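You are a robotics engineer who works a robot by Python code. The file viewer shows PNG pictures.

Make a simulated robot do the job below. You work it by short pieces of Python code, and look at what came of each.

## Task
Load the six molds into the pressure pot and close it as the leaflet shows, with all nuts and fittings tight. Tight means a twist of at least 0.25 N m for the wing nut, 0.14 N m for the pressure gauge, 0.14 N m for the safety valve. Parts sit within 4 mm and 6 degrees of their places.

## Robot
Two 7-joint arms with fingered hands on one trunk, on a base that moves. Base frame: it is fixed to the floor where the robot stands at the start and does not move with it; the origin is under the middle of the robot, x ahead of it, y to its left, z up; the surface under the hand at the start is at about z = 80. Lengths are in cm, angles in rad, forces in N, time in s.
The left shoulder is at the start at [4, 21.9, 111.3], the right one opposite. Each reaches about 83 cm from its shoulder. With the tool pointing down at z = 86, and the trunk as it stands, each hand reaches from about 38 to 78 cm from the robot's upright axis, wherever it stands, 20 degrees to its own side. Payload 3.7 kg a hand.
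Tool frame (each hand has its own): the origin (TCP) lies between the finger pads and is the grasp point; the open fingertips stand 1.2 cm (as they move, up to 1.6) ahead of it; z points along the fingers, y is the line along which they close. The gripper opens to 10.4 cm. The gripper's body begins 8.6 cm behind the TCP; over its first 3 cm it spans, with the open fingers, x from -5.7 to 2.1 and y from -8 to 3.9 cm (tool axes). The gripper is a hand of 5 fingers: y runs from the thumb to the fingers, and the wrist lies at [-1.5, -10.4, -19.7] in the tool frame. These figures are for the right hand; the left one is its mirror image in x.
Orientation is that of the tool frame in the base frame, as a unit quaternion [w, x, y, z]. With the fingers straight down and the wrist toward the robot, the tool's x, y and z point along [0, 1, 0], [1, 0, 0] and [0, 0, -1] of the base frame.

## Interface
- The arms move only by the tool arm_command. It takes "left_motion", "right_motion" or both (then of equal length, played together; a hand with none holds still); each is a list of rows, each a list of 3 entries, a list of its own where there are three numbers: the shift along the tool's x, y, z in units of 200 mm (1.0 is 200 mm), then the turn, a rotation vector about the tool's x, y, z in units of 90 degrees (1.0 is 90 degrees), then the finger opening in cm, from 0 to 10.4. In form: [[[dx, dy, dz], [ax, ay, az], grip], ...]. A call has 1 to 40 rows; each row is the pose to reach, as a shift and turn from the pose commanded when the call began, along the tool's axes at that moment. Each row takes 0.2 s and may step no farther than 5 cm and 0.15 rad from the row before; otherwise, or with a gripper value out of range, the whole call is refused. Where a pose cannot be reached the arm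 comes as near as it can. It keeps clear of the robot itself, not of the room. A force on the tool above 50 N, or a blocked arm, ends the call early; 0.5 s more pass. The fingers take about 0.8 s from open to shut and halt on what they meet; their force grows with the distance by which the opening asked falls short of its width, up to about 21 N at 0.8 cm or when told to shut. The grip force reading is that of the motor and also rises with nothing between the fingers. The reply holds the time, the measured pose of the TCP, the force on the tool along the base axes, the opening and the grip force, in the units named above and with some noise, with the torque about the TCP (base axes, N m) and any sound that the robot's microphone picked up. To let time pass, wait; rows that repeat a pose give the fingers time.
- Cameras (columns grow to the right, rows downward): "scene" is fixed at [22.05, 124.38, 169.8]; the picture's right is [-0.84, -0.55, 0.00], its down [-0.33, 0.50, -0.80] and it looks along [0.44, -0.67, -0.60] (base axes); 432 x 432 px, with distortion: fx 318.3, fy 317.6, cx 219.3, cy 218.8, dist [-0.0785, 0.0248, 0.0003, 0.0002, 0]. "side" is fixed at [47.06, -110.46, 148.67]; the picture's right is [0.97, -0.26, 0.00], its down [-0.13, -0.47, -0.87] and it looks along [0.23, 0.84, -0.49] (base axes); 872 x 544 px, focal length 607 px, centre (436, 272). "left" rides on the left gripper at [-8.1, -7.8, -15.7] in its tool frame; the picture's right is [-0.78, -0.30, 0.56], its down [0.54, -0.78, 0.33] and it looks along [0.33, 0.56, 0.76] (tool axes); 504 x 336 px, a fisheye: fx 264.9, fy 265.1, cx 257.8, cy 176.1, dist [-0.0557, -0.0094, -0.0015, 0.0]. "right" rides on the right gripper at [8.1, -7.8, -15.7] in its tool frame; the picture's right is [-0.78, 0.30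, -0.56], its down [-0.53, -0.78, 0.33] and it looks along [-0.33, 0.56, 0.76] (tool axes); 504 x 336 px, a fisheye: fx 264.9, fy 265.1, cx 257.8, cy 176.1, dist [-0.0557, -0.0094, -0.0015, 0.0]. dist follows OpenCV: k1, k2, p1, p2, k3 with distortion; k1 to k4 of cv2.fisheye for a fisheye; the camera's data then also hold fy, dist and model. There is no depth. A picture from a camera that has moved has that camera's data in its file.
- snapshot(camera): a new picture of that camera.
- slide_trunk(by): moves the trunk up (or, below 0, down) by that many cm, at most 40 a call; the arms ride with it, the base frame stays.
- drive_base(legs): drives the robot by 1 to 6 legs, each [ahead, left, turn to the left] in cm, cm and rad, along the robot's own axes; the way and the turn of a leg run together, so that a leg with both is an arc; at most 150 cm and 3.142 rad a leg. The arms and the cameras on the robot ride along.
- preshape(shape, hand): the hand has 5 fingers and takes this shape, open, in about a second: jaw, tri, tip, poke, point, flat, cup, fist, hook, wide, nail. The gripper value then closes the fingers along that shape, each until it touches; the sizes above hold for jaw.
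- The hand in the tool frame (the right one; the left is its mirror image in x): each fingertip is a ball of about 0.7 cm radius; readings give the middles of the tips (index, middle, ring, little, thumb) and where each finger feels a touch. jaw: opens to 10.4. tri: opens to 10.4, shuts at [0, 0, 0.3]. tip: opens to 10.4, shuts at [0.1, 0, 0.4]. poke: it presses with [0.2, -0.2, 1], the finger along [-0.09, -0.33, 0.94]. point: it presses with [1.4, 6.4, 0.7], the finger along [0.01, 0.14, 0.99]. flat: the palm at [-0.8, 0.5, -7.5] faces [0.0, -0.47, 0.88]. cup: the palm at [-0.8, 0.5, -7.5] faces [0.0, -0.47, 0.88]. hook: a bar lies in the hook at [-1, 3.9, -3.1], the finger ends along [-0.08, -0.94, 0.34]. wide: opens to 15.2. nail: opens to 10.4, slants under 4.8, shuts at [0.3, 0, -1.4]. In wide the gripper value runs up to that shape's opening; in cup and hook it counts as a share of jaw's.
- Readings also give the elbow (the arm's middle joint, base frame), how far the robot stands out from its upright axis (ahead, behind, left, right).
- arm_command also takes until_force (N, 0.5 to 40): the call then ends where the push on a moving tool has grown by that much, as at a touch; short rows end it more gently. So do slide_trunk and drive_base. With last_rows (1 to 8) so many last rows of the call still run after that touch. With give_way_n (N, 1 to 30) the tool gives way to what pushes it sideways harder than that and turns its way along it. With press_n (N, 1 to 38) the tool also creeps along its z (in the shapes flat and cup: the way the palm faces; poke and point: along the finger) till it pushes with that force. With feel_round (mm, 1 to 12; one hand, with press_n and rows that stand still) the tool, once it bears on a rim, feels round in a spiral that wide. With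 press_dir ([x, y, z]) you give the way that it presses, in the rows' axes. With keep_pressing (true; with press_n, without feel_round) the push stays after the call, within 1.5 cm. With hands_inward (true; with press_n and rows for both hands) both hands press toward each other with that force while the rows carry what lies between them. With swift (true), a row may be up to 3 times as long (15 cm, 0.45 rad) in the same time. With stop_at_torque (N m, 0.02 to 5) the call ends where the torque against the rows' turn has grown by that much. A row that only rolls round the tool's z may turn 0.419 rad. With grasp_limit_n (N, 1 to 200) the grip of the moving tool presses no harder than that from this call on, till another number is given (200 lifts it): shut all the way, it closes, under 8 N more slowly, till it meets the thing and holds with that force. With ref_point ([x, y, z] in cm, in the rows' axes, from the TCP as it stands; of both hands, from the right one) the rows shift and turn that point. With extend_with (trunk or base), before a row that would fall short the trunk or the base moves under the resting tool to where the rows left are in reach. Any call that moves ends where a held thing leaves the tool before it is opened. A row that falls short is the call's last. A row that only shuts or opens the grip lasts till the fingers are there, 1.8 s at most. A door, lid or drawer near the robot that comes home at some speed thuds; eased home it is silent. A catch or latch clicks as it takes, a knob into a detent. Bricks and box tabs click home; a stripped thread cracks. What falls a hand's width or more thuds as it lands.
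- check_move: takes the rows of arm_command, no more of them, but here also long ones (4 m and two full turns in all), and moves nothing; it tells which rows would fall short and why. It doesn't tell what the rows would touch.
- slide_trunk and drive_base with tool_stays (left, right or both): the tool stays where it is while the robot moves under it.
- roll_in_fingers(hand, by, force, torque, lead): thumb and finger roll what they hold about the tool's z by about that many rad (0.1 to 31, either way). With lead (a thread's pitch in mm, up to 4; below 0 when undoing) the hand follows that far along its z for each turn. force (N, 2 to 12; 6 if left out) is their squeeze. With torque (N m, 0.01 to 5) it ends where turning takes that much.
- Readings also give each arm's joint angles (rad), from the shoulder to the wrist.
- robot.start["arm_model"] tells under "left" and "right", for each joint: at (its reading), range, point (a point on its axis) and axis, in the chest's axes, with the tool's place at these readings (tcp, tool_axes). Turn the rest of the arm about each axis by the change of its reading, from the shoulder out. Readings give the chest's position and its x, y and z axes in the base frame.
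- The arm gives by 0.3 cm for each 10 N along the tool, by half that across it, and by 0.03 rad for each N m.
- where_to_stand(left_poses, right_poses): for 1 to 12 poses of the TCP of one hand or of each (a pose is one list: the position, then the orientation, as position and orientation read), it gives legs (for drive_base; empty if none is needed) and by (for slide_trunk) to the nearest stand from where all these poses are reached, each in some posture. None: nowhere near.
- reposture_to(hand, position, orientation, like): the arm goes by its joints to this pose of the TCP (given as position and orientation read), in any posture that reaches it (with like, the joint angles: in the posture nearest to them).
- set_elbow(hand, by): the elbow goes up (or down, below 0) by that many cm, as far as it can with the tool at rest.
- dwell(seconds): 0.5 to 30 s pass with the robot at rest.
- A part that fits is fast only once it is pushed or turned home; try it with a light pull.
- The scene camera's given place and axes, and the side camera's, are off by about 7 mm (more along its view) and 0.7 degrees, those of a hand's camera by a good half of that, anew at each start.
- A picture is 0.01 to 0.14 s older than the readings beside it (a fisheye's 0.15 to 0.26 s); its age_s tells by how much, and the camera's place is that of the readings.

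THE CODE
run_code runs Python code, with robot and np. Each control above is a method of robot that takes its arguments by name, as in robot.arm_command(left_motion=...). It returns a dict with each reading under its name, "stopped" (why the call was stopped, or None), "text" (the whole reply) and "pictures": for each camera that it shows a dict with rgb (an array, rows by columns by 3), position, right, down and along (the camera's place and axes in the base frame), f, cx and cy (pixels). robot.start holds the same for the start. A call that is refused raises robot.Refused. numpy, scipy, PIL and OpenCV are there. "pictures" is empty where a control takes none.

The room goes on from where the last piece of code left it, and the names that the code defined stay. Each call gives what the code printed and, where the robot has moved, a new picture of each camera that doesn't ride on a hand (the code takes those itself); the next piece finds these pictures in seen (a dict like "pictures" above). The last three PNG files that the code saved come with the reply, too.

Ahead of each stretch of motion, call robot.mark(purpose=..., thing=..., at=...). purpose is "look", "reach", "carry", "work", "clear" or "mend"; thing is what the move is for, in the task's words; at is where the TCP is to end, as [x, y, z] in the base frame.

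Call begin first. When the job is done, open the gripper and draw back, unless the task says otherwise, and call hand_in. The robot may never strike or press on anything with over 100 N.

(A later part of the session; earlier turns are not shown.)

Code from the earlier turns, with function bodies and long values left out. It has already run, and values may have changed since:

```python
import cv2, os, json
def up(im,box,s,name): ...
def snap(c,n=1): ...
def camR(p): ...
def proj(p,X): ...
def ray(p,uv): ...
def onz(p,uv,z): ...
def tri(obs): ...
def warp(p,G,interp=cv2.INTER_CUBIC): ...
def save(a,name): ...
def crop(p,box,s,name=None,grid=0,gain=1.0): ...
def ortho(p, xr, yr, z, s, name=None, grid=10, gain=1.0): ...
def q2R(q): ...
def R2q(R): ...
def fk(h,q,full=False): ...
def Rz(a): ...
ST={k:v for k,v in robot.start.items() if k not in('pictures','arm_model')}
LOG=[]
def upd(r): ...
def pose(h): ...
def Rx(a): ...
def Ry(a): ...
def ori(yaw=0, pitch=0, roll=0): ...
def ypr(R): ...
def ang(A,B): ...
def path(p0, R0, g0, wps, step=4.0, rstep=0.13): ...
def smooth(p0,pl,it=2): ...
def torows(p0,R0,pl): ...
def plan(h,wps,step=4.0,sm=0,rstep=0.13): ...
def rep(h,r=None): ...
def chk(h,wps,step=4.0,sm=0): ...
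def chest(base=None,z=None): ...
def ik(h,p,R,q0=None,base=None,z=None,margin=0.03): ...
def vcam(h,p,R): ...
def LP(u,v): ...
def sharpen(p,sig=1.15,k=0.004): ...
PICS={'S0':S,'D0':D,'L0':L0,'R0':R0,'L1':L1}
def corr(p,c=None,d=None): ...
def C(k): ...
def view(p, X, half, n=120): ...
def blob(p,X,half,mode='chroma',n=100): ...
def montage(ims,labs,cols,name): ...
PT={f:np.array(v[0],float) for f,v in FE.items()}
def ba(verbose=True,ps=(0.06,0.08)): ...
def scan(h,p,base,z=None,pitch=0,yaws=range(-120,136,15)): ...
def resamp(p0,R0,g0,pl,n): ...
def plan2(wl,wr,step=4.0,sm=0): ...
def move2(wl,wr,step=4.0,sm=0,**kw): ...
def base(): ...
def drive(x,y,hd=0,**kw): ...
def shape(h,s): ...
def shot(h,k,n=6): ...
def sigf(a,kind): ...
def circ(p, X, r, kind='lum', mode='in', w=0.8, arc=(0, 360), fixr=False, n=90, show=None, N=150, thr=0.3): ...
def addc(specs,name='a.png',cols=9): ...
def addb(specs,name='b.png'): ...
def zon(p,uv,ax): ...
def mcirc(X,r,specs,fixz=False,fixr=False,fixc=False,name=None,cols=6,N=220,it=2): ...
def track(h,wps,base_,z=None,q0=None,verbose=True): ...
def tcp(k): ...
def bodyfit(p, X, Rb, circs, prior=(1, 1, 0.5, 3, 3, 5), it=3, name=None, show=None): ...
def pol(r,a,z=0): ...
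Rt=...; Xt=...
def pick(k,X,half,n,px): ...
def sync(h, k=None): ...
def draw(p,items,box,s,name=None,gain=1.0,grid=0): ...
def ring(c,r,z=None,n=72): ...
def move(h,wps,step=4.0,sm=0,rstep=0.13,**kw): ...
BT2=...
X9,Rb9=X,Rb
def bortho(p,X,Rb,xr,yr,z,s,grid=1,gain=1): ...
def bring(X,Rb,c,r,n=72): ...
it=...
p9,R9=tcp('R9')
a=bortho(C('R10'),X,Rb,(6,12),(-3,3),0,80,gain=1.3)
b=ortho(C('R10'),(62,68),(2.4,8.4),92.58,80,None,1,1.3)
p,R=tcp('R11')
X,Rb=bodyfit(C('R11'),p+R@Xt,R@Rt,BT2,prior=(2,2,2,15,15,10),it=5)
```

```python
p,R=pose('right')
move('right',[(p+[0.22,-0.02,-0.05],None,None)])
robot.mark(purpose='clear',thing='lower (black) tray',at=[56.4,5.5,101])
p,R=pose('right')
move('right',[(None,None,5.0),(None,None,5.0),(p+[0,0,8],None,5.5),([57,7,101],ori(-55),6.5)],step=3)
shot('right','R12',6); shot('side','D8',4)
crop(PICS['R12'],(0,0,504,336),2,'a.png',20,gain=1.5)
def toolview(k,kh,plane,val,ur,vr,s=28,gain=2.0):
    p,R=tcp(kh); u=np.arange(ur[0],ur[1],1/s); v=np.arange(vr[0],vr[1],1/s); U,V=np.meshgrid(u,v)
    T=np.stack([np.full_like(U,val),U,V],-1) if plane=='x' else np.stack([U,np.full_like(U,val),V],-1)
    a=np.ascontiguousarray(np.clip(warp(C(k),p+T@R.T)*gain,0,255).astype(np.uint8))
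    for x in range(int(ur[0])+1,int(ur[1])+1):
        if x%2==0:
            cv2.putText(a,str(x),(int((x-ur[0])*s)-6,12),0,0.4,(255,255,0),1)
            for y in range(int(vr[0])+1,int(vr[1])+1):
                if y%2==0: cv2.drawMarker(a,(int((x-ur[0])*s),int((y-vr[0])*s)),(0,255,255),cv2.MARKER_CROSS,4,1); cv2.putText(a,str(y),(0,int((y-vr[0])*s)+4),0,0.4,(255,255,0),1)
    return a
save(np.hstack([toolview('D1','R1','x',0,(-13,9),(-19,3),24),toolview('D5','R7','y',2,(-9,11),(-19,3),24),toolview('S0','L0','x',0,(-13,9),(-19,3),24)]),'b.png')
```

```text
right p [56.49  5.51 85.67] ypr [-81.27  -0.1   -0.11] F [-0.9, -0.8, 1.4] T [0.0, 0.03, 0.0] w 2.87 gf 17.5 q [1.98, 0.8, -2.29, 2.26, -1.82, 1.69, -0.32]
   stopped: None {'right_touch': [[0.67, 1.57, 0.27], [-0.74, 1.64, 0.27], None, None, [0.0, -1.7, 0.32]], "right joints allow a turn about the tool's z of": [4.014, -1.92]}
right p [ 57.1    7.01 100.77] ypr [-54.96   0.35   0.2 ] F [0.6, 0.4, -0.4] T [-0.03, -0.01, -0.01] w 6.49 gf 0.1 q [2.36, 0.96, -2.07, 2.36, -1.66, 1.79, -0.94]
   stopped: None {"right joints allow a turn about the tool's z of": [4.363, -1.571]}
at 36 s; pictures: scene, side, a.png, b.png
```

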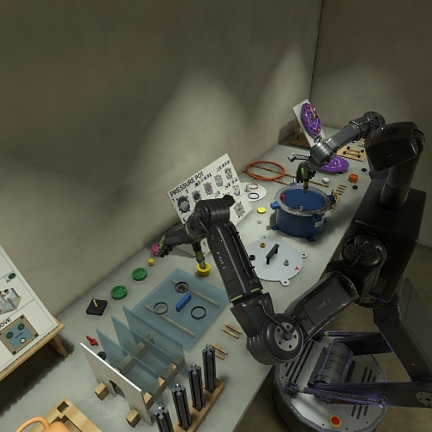

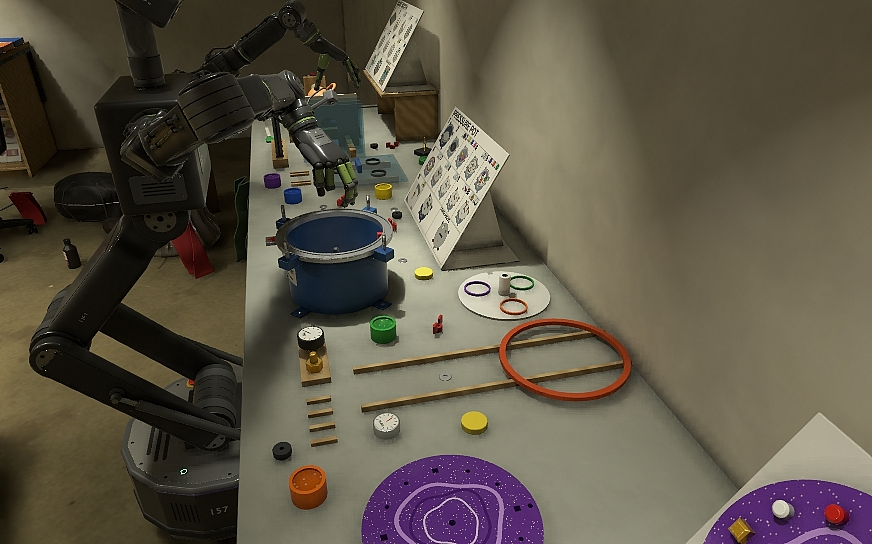

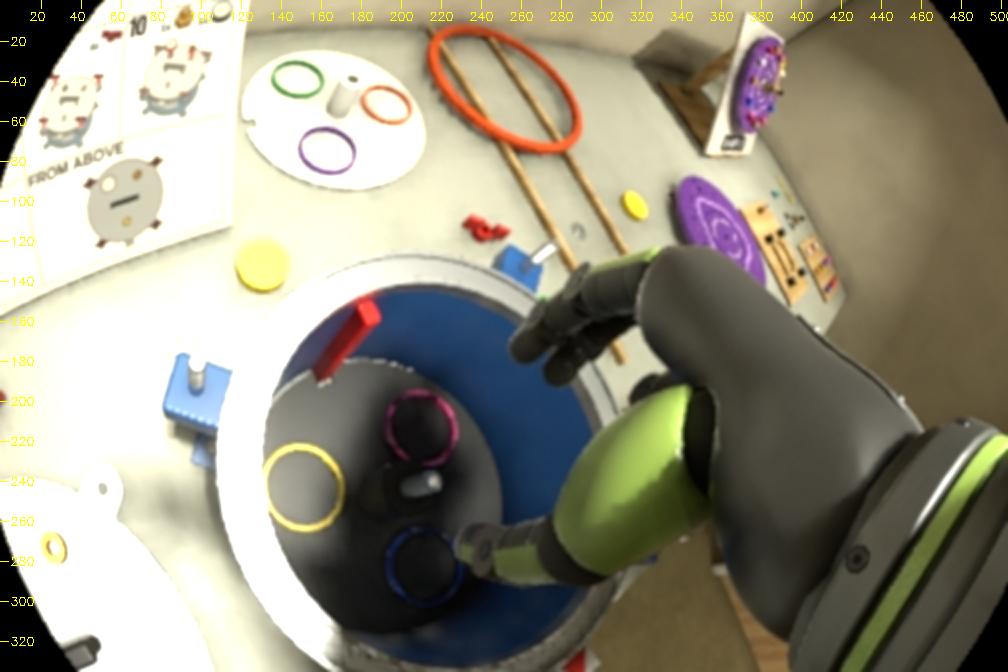

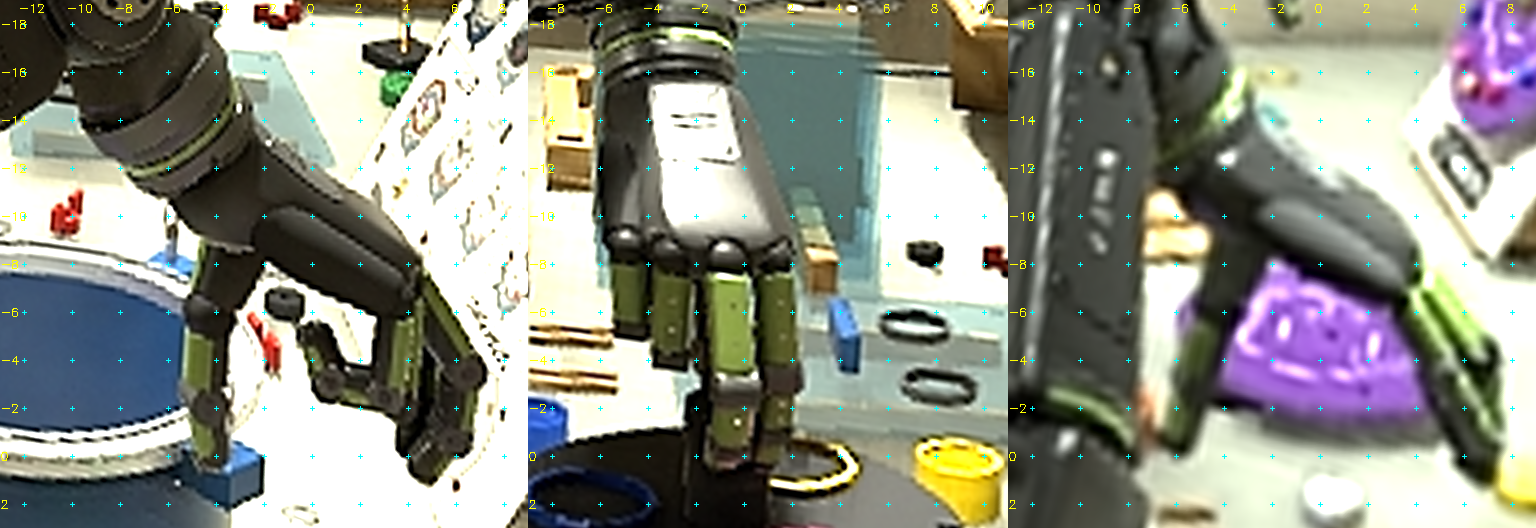

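```python
BT3=[(pol(5.82,60,.4),2.66,'yellow','ridge',{}),(pol(5.82,-60,.4),2.66,'red','ridge',{}),(pol(5.82,180,.4),2.66,'blue','ridge',{})]
XB,RB=bodyfit(C('R12'),[56.15,5.5,82.25],Rz(-.85),BT3,prior=(1,1,.15,.2,.2,5))
RING={n:XB+RB@pol(5.82,a) for n,a in(('yellow',60),('pink',-60),('blue',180))}; print(RING)
addc([('rP',None,2.66,'purple','ridge','R12 R9'),('rO',None,2.66,'red','ridge','R12 R9'),('rG',None,2.66,'green','ridge','R12 R9')],None)
addb([('yd1',None,3.6,'chroma','R12 R9'),('yd2',None,3.6,'chroma','R12')],None)
ba(False,ps=(0.06,0.08))
ims=[]
for f,ks in(('green',('R1','D0','L3')),('yellow',('L4','S0','D0')),('blue',('L4','L0')),('pink',('L4',)),('orange',('D0',))):
    for k in ks:
        X=PT[f]; p=C(k); uv=proj(p,X); s=np.linalg.norm(X-p['position'])/p['f']; h=int(4.2/s); 
        if uv[0]+h>p['rgb'].shape[1]: uv[0]=p['rgb'].shape[1]-h-1
        box=(int(uv[0])-h,int(uv[1])-h,int(uv[0])+h,int(uv[1])+h)
        a=draw(p,[(ring(X,2.4,84.1,24),(0,255,255)),(ring(X,2.4,80.7,24),(255,0,255))],box,150/h); ims.append(cv2.resize(a,(300,300)))
montage(ims,['']*10,5,'a.png')
y=PT['yellow']
chk('right',[([66,35,101],ori(-10),None),([y[0],y[1],93],ori(20),None),([y[0],y[1],83.7],None,None)],step=6)
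```

```text
body [56.21  5.54 82.32] zyx [-0.6 -1.   1.1] [(90, 0.01, 0.02), (79, -0.0, 0.03), (86, 0.04, 0.04)]
{'yellow': array([59.16765247, 10.54555101, 82.46805209]), 'pink': array([59.069461  ,  0.46740106, 82.27196013]), 'blue': array([50.39028396,  5.59442894, 82.22027763])}
rP z81.45 R12:84.81,-3.51 r2.65 n90 | R9:84.28,-3.72 r2.64 n90
rO z81.47 R12:89.79,-12.23 r2.64 n90 | R9:89.12,-12.44 r2.63 n90
rG z81.48 R12:94.89,-3.59 r2.64 n90 | R9:94.23,-3.87 r2.62 n90
scene [ 0.34 -0.73  1.76 -0.44  0.17 -0.51] sd [0.43 0.51 0.4  0.22 0.17 0.2 ]
side [-0.31 -0.43  0.26  0.04  0.08 -0.17] sd [0.21 0.28 0.22 0.11 0.09 0.11]
left [ 0.05 -0.09  0.12  0.17 -0.23  0.07] sd [0.13 0.12 0.14 0.11 0.11 0.09]
right [ 0.15  0.23 -0.36  0.25 -0.05 -0.2 ] sd [0.12 0.11 0.14 0.1  0.09 0.1 ]
rms 0.234 big []
14 rows: every row is in reach
right fingertips at the last pose, as now bent (base frame): [[78.2, 56.3, 83.5], [78.8, 54.6, 83.5], [75.1, 51.5, 89.4], [75.4, 50.5, 90.1], [71.1, 52.8, 83.6]]
at 36 s; pictures: scene, side, a.png
```

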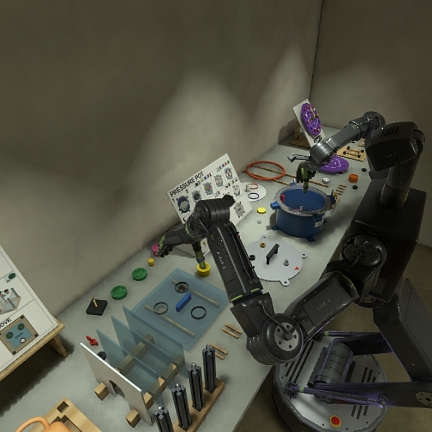

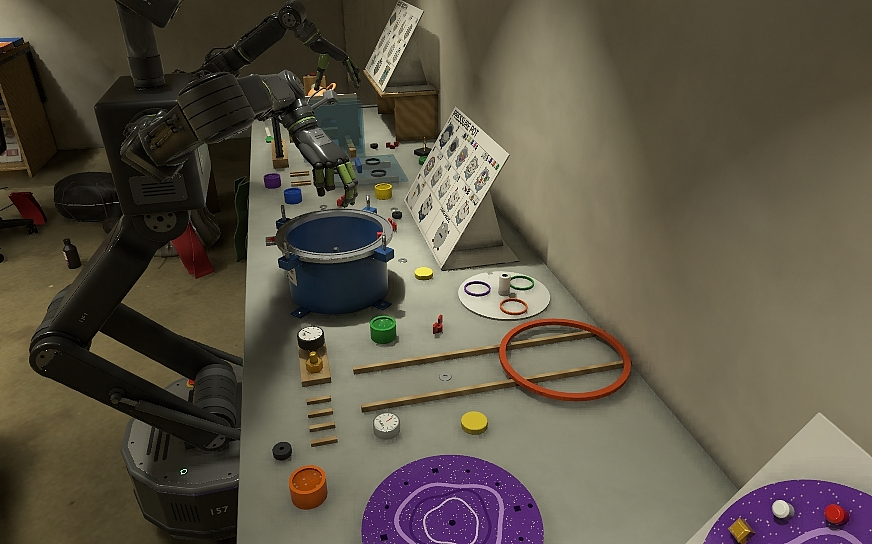

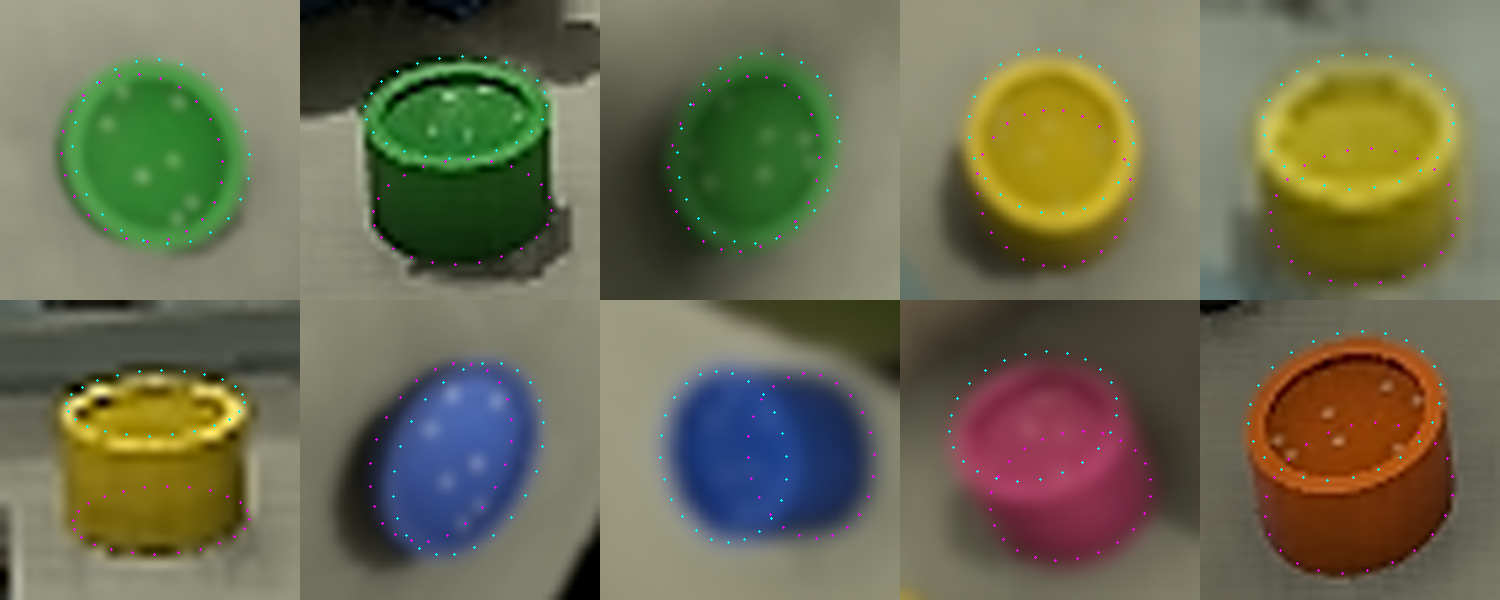

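```python
y=PT['yellow']
robot.mark(purpose='reach',thing='yellow mold',at=[y[0],y[1],83.65])
move('right',[([65,33,101],ori(-12),7),([y[0]-1,y[1]-0.5,94],ori(18),7.2),([y[0],y[1],89.5],ori(18),7.2)],step=4,sm=2)
shot('right','R13',6)
MZ=83.9
d=circ(C('R13'),[y[0],y[1],MZ],2.4,'yellow','in',N=300); print(d['X'],d['r'],d['n'])
d2=circ(C('R13'),[y[0],y[1],MZ],2.15,'lum','ridge',N=300,w=0.5); print(d2['X'],d2['r'],d2['n'])
save(np.hstack([crop(PICS['R13'],(0,0,504,336),2)[:600],np.vstack([d['im'],d2['im']])]),'a.png')
```

```text
right p [74.96 54.03 89.64] ypr [18.15  0.05  0.17] F [0.4, -0.3, -0.1] T [0.03, 0.02, 0.03] w 7.2 gf 0.0 q [1.57, -0.23, -1.64, 1.04, -2.09, 1.16, -2.05]
   stopped: None {"right joints allow a turn about the tool's z of": [0.349, -0.524]}
[75.23021876 54.17008379 83.9       ] 2.4556747241994015 80
[75.3053177  54.14134127 83.9       ] 2.261436898857088 64
at 40 s; pictures: scene, side, a.png
```

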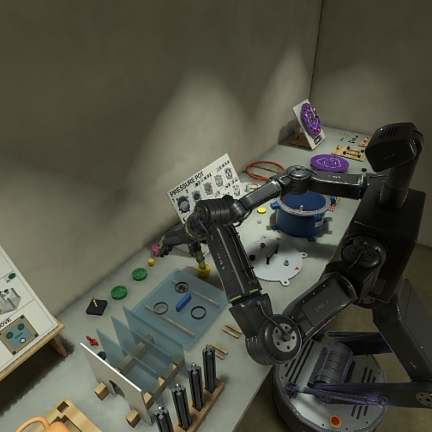

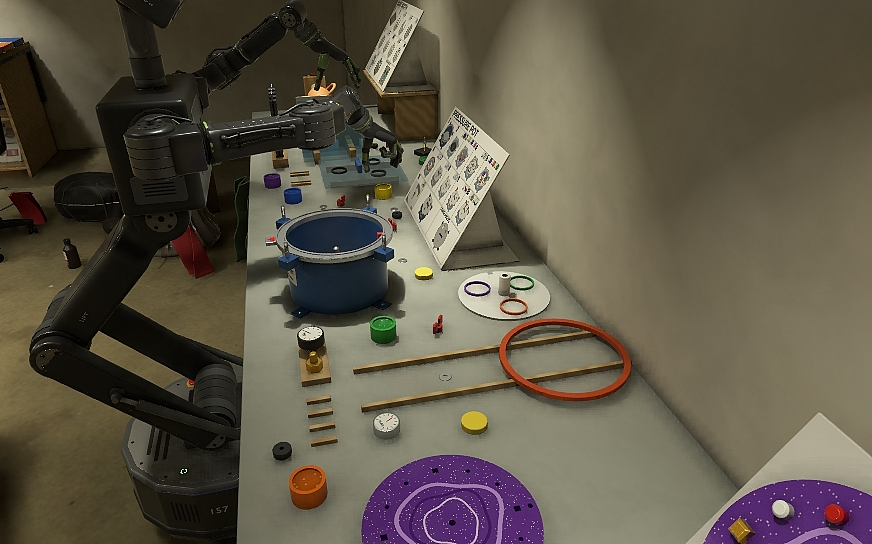

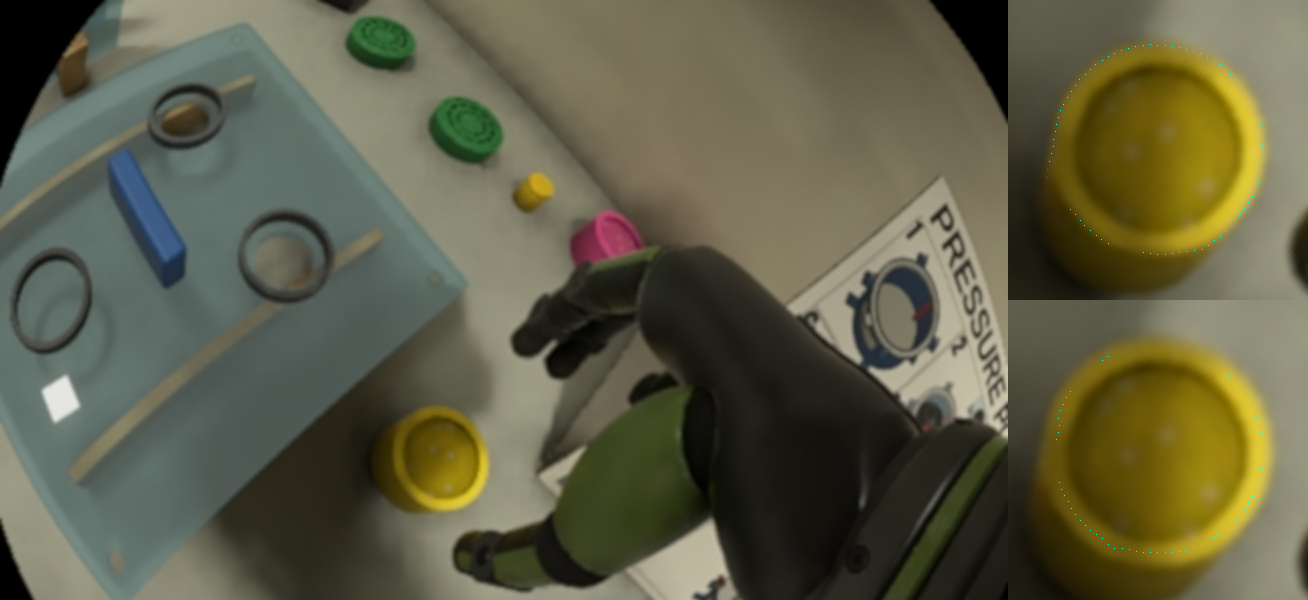

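```python
move('right',[([75.24,54.16,83.65],ori(18),6.6)],step=2)
shot('right','R14',3)
r=move('right',[(None,None,3.9)])
print(ST['right_fingertips'])
shot('right','R15',3)
save(np.hstack([crop(PICS[k],(170,130,350,310),4,None,20,gain=1.4) for k in('R14','R15')]),'a.png')
```

```text
right p [75.27 54.53 83.73] ypr [18.11 -0.03  0.24] F [0.2, -0.2, -0.2] T [0.02, 0.0, 0.02] w 6.61 gf 0.1 q [1.44, -0.26, -1.66, 0.97, -2.21, 1.09, -2.05]
   stopped: None {"right joints allow a turn about the tool's z of": [0.349, -0.524]}
right p [75.21 54.46 84.03] ypr [18.13  0.14  0.18] F [0.4, -0.9, 6.5] T [0.05, -0.11, -0.01] w 3.75 gf 5.9 q [1.44, -0.26, -1.66, 0.97, -2.21, 1.1, -2.05]
   stopped: None {'left_mean force': [-0.04, 0.13, -0.05], 'right_mean force': [0.18, -0.28, 1.4], 'right_touch': [[0.73, 2.26, 0.97], [-0.61, 2.16, 1.02], None, None, [-0.07, -2.62, 1.02]], "right joints allow a turn about the tool's z of": [0.349, -0.524]}
[[0.86, 2.15, 0.3], [-0.92, 2.48, 0.31], [-2.54, -0.77, -6.1], [-3.61, -0.74, -6.75], [-0.03, -2.42, 0.14]]
at 43 s; pictures: scene, side, a.png
```

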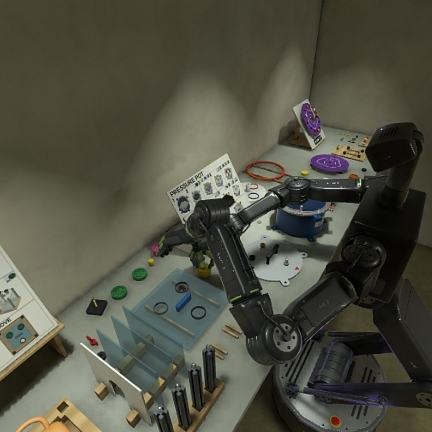

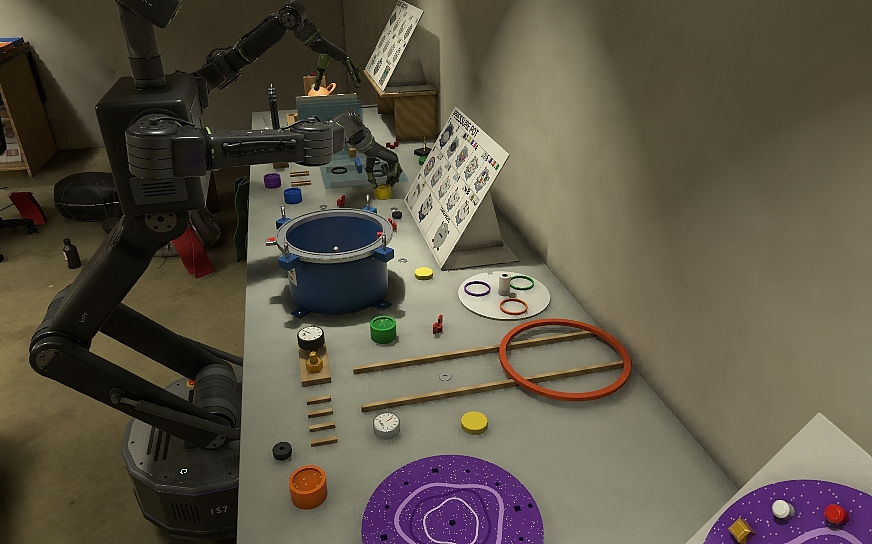

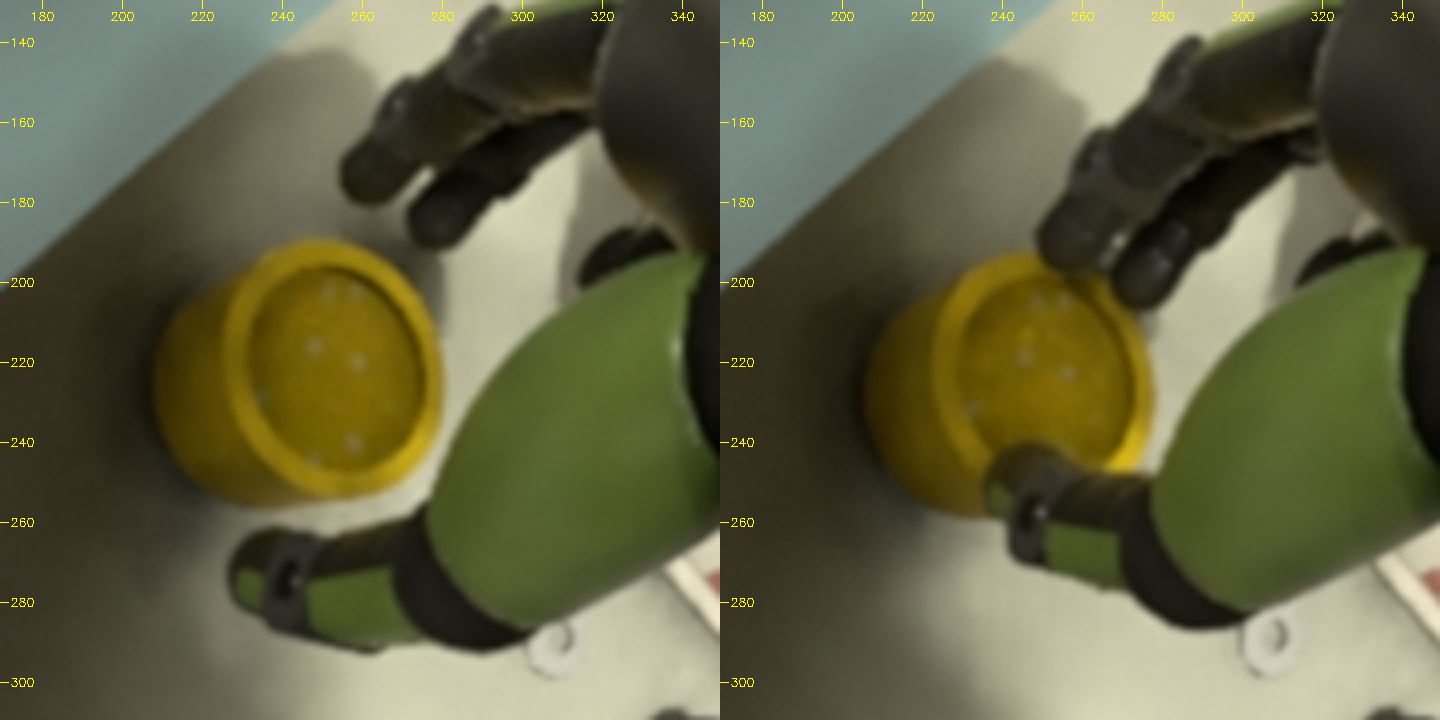

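```python
def sph(p,X,r,n=24):
    d=X-p['position']; d=d/np.linalg.norm(d); a=np.cross(d,[0,0,1.]); a/=np.linalg.norm(a); b=np.cross(d,a); t=np.linspace(0,2*np.pi,n,endpoint=False)
    return X+r*(np.cos(t)[:,None]*a+np.sin(t)[:,None]*b)
ims=[]
for k in('R14','R15'):
    p,R=tcp(k); c=C(k); tips=p+np.array(PICS[k]['st']['right_fingertips'])@R.T
    print(k,p,PICS[k]['st']['right_fingertips'])
    ims.append(draw(c,[(sph(c,tips[i],.7),(0,255,255)) for i in(0,1,4)]+[(ring([75.27,54.13],2.4,83.9),(255,0,255)),(ring([75.27,54.13],2.4,80.7),(255,0,0))],(195,150,305,295),6,gain=1.6))
    d=circ(c,[75.27,54.13,83.9],2.4,'lum','in',w=0.4); print(d['X'],d['r'],d['n'])
save(np.hstack(ims),'a.png')
print(LOG[-2]['right_position'],LOG[-1]['right_position'])
ims=[]
for h,k in(('left','L4'),('right','R0')):
    p,R=tcp(k); c=C(k); tips=p+np.array(PICS[k]['st'][h+'_fingertips'])@R.T
    ims.append(draw(c,[(sph(c,tips[i],.7),(0,255,255)) for i in range(5)],(195,140,325,325),5,gain=1.6))
save(np.hstack(ims),'b.png')
```

```text
R14 [75.27285211 54.52513017 83.73219034] [[0.91, 4.0, 0.51], [-0.95, 4.02, 0.43], [-2.54, -0.66, -5.55], [-3.58, -0.78, -6.21], [-0.02, -4.05, 0.36]]
[74.9439112  54.11603351 83.9       ] 2.67100254400186 29
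R15 [75.21447189 54.45724688 84.03408728] [[0.86, 2.15, 0.3], [-0.92, 2.48, 0.31], [-2.54, -0.77, -6.1], [-3.61, -0.74, -6.75], [-0.03, -2.42, 0.14]]
[74.89560208 54.36979087 83.9       ] 2.3739508216011216 41
[75.24, 54.39, 83.8] [75.19, 54.41, 84.07]
at 43 s; pictures: a.png, b.png
```

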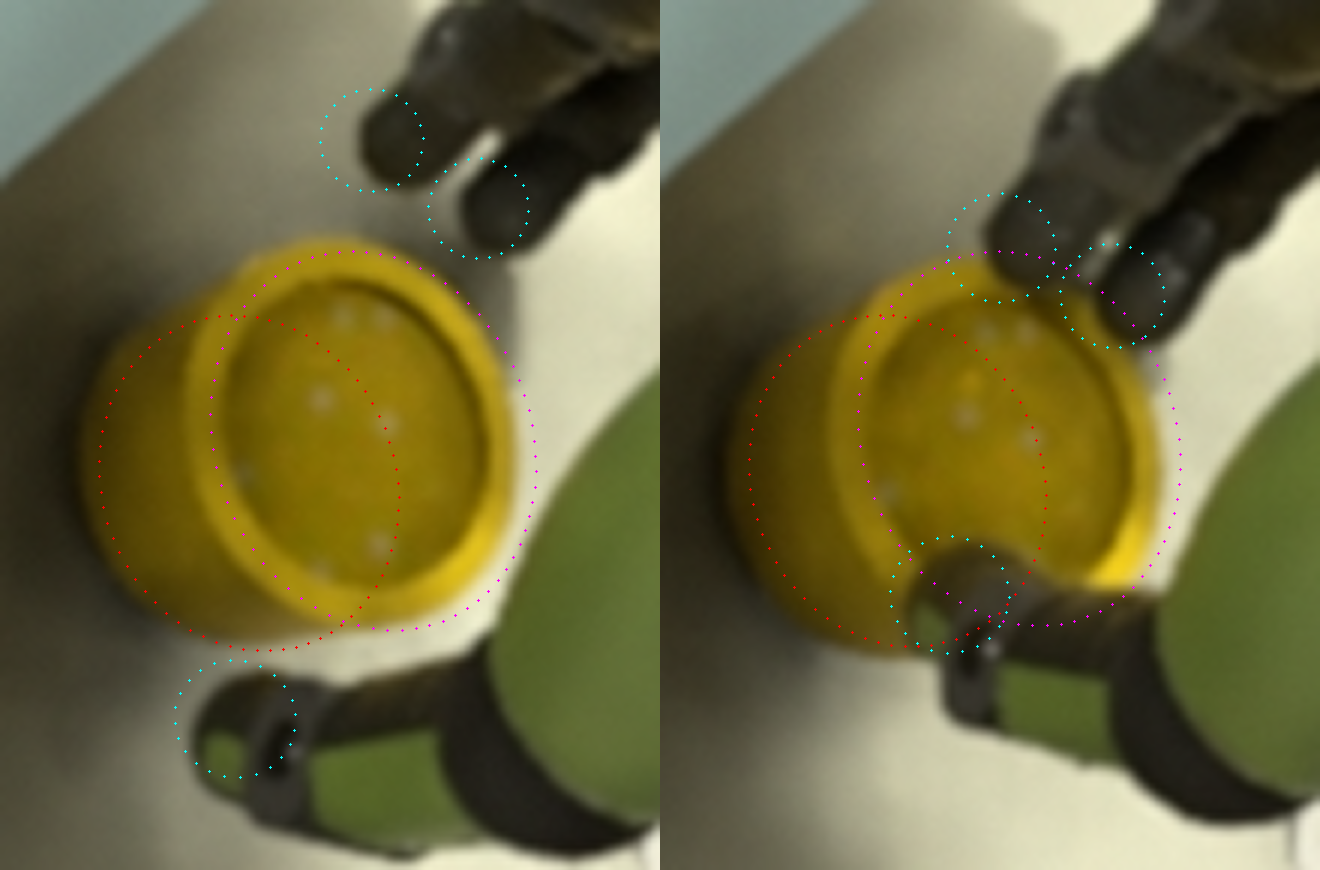

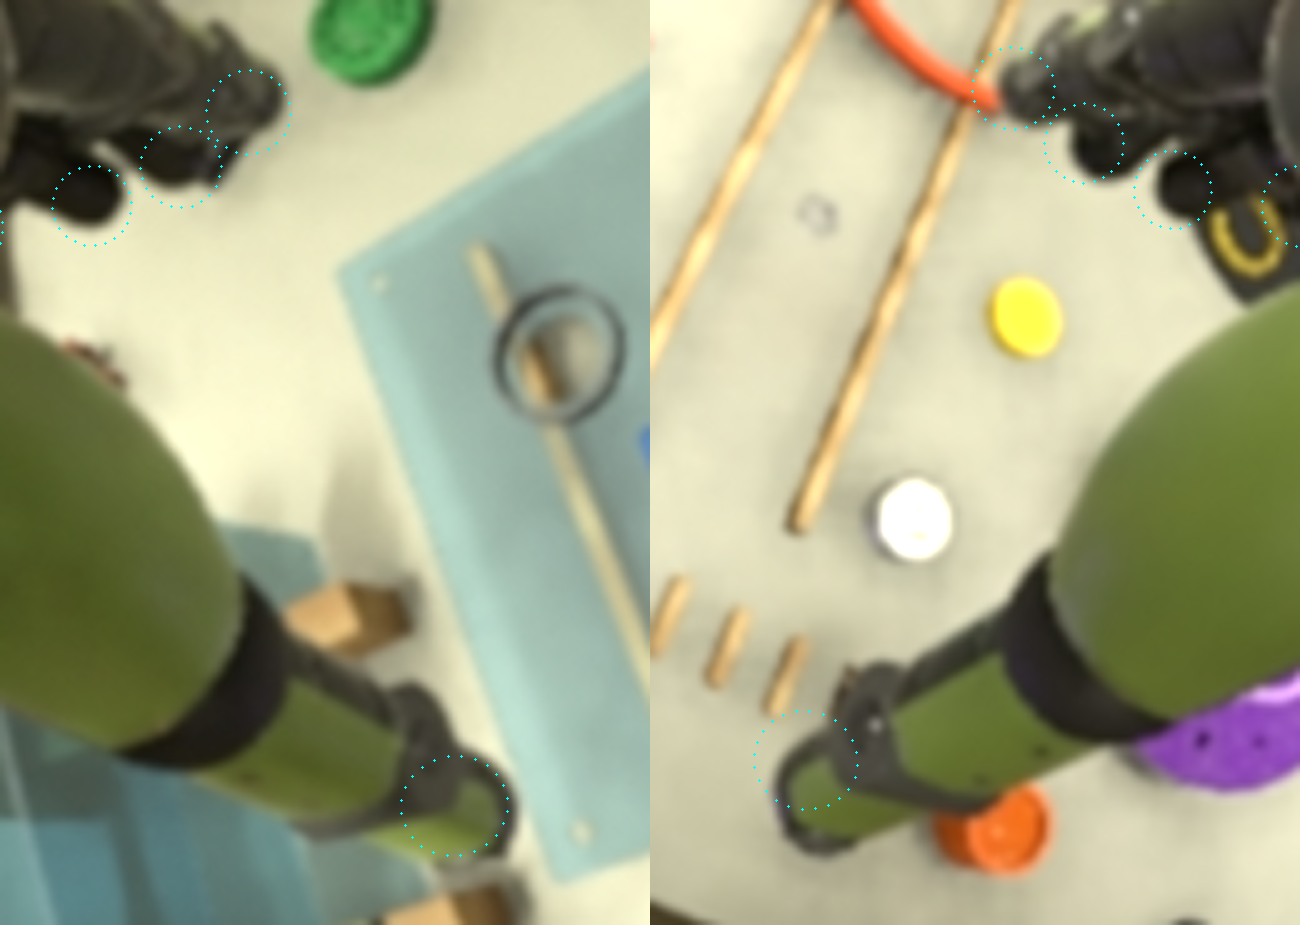

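```python
TIP={('R14',0):(262.1,173.4),('R14',1):(278.7,184.6),('R14',4):(236.2,272.9),('R0',0):(271.6,157.2),('R0',1):(285.6,169.2),('R0',2):(302.6,177),('R0',4):(229.6,300.6),
('L4',0):(245,160),('L4',1):(229.6,170.6),('L4',2):(212.2,178.6),('L4',4):(288.2,301.2)}
for (k,i),uv in TIP.items():
    p,R=tcp(k); h=PICS[k]['name']; X=p+R@np.array(PICS[k]['st'][h+'_fingertips'][i])
    print(k,i,'obs-nominal',np.round(np.array(uv)-proj(PICS[k],X),1),'obs-cal',np.round(np.array(uv)-proj(C(k),X),1))
def topfit(p,X,z,kind='yellow',name=None):
    out=None; X=np.array([X[0],X[1],z])
    d=circ(p,X,2.4,kind,'in',w=0.6); d=circ(p,d['X'],2.0,'lum','out',w=0.3,N=250); return d
ims=[]
for k in('R13','R14','R15'):
    for nm,p in(('nom',PICS[k]),('cal',C(k))):
        for z in(83.0,83.5):
            d=circ(p,[75.2,54.2,z],2.45,'yellow','in',w=0.6,arc=(-160,50),N=200); ims.append(d['im']); print(k,nm,z,np.round(d['X'],2),round(d['r'],3),d['n'],np.round(p['position'],2))
montage(ims,['']*12,6,'a.png')
for k,f in(('D0','green'),('D0','orange'),('R1','green')):
    d=circ(C(k),[*PT[f][:2],83.9],2.4,'green' if f=='green' else 'red','in',w=0.5,arc=(0,180) if k=='D0' else (0,360)); print(k,f,d['X'],d['r'],d['n'])
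```

```text
R14 0 obs-nominal [ 3.6 -3.5] obs-cal [5.6 0.5]
R14 1 obs-nominal [ 2.2 -3.8] obs-cal [4.4 0.3]
R14 4 obs-nominal [ 0.8 -2.4] obs-cal [2.5 3.5]
R0 0 obs-nominal [ 2.6 -3.7] obs-cal [ 4.5 -0. ]
R0 1 obs-nominal [ 2.2 -2.8] obs-cal [4.3 1. ]
R0 2 obs-nominal [ 1.3 -4.4] obs-cal [ 3.5 -0.5]
R0 4 obs-nominal [2.7 2.7] obs-cal [3.9 9. ]
L4 0 obs-nominal [-1.3 -0.9] obs-cal [ 0.8 -2. ]
L4 1 obs-nominal [-3.1 -1.3] obs-cal [-1.  -2.4]
L4 2 obs-nominal [-2.9 -1. ] obs-cal [-0.7 -2.1]
L4 4 obs-nominal [0.5 2.7] obs-cal [2.8 0.5]
R13 nom 83.0 [75.88 54.32 83.  ] 2.535 52 [ 65.03  59.25 105.36]
R13 nom 83.5 [75.63 54.43 83.5 ] 2.48 52 [ 65.03  59.25 105.36]
R13 cal 83.0 [75.66 53.98 83.  ] 2.565 52 [ 64.75  59.04 105.64]
R13 cal 83.5 [75.42 54.09 83.5 ] 2.508 52 [ 64.75  59.04 105.64]
R14 nom 83.0 [75.82 54.54 83.  ] 2.537 52 [65.37 59.74 99.47]
R14 nom 83.5 [75.51 54.69 83.5 ] 2.46 52 [65.37 59.74 99.47]
R14 cal 83.0 [75.65 54.17 83.  ] 2.574 52 [65.09 59.53 99.75]
R14 cal 83.5 [75.34 54.33 83.5 ] 2.497 52 [65.09 59.53 99.75]
R15 nom 83.0 [75.91 54.15 83.  ] 2.183 32 [65.26 59.67 99.74]
R15 nom 83.5 [75.6  54.32 83.5 ] 2.109 32 [65.26 59.67 99.74]
R15 cal 83.0 [75.74 53.78 83.  ] 2.211 30 [ 64.98  59.46 100.02]
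R15 cal 83.5 [75.43 53.95 83.5 ] 2.146 32 [ 64.98  59.46 100.02]
D0 green [ 61.8833675  -14.95978021  83.9       ] 2.439085659385547 40
D0 orange [ 44.89703568 -49.3621435   83.9       ] 2.4577971394127305 45
R1 green [ 61.70485585 -14.9024966   83.9       ] 2.4793192215267292 90
at 43 s; pictures: a.png
```

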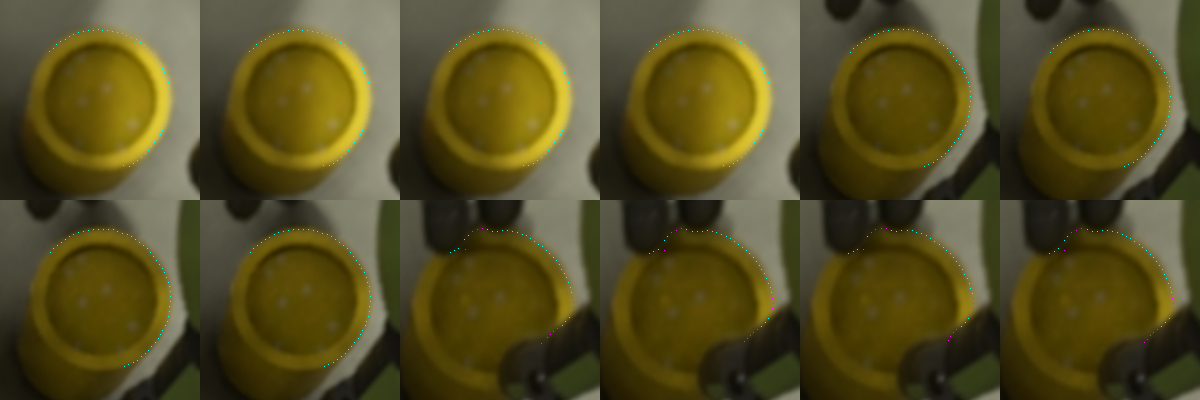

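```python
robot.mark(purpose='mend',thing='yellow mold',at=[75.25,54.3,82.8])
# plan from the commanded pose (the hand is pushed up by the contact)
ST['right_position']=[75.25,54.4,83.72]; ST['right_orientation']=R2q(ori(18.1))
move('right',[([75.25,54.35,83.9],None,6.6),(None,None,6.6),([75.25,54.3,82.8],None,6.6)],step=0.6)
shot('right','R16',3)
r=move('right',[(None,None,3.9)])
print(ST['right_fingertips'])
shot('right','R17',4); shot('side','D9',6)
save(np.hstack([crop(PICS[k],(170,130,350,310),4,None,20,gain=1.4) for k in('R16','R17')]),'a.png')
```

```text
right p [75.07 54.39 83.05] ypr [18.19 -0.37  0.26] F [-3.2, -1.0, 4.4] T [-0.07, 0.19, -0.04] w 7.0 gf 0.0 q [1.43, -0.26, -1.66, 0.97, -2.21, 1.09, -2.05]
   stopped: None {'right_touch': [None, None, None, None, [-0.02, -4.25, 0.58]], "right joints allow a turn about the tool's z of": [0.349, -0.524]}
right p [75.18 54.4  82.85] ypr [18.19 -0.1   0.15] F [-1.0, 0.1, 0.0] T [0.0, 0.02, 0.0] w 3.36 gf 2.6 q [1.43, -0.26, -1.67, 0.97, -2.22, 1.08, -2.04]
   stopped: None {'left_mean force': [0.17, 0.13, 0.16], 'right_mean force': [-1.69, -0.74, 2.1], 'right_touch': [[0.83, 1.07, -0.03], [-0.84, 1.1, 0.09], None, None, [0.0, -2.87, 0.62]], "right joints allow a turn about the tool's z of": [0.349, -0.524]}
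[[0.76, 1.61, 0.24], [-0.78, 1.57, 0.26], [-2.49, -0.66, -6.1], [-3.58, -0.64, -6.67], [0.01, -3.43, 0.24]]
at 46 s; pictures: scene, side, a.png
```

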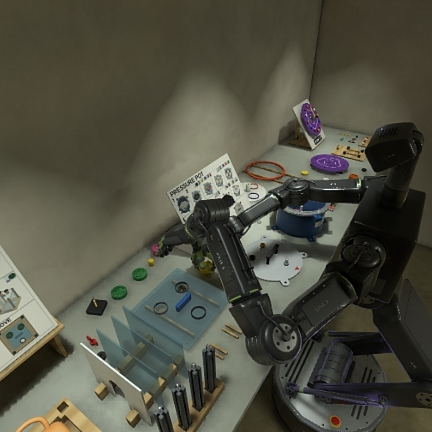

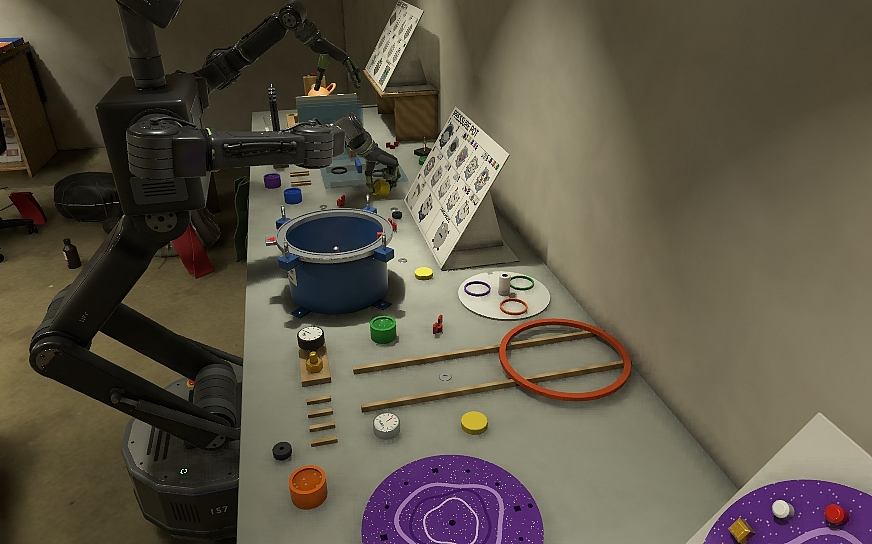

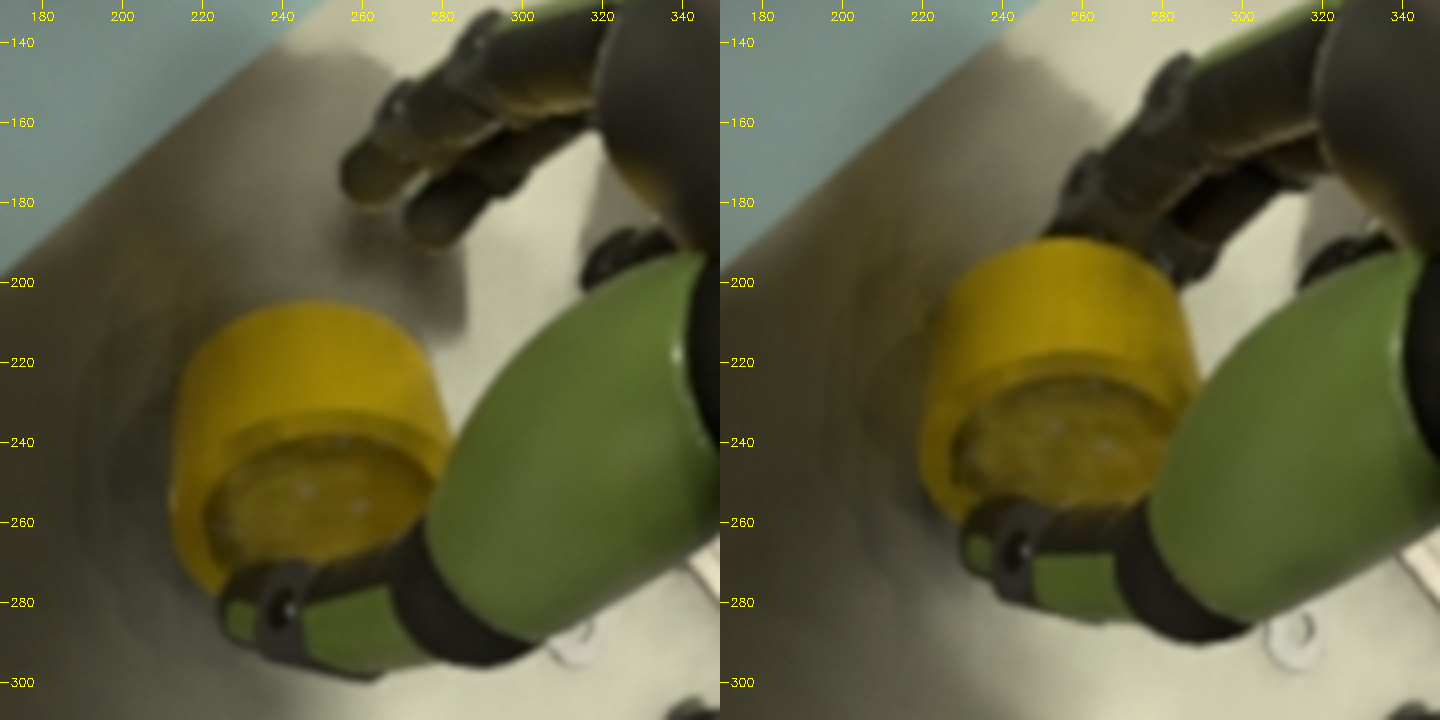

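```python
shot('scene','S3',8); shot('left','L5',8)
a=crop(PICS['D9'],(355,155,415,210),12,None,5,gain=2.2); 
c=C('L5'); uv=proj(c,[75,54,83]).astype(int); b=crop(PICS['L5'],(uv[0]-45,uv[1]-41,uv[0]+45,uv[1]+41),8,None,10,gain=2.0)
save(np.hstack([a[:656],b[:656]]),'a.png')
crop(PICS['S3'],(180,245,225,290),14,'b.png',5,gain=2.2)
print(LOG[-2]['right_fingertips'])
```

```text
[[0.83, 4.05, 0.4], [-0.93, 4.04, 0.4], [-2.47, -0.69, -5.68], [-3.67, -0.76, -6.05], [0.07, -4.64, 0.22]]
at 46 s; pictures: a.png, b.png
```

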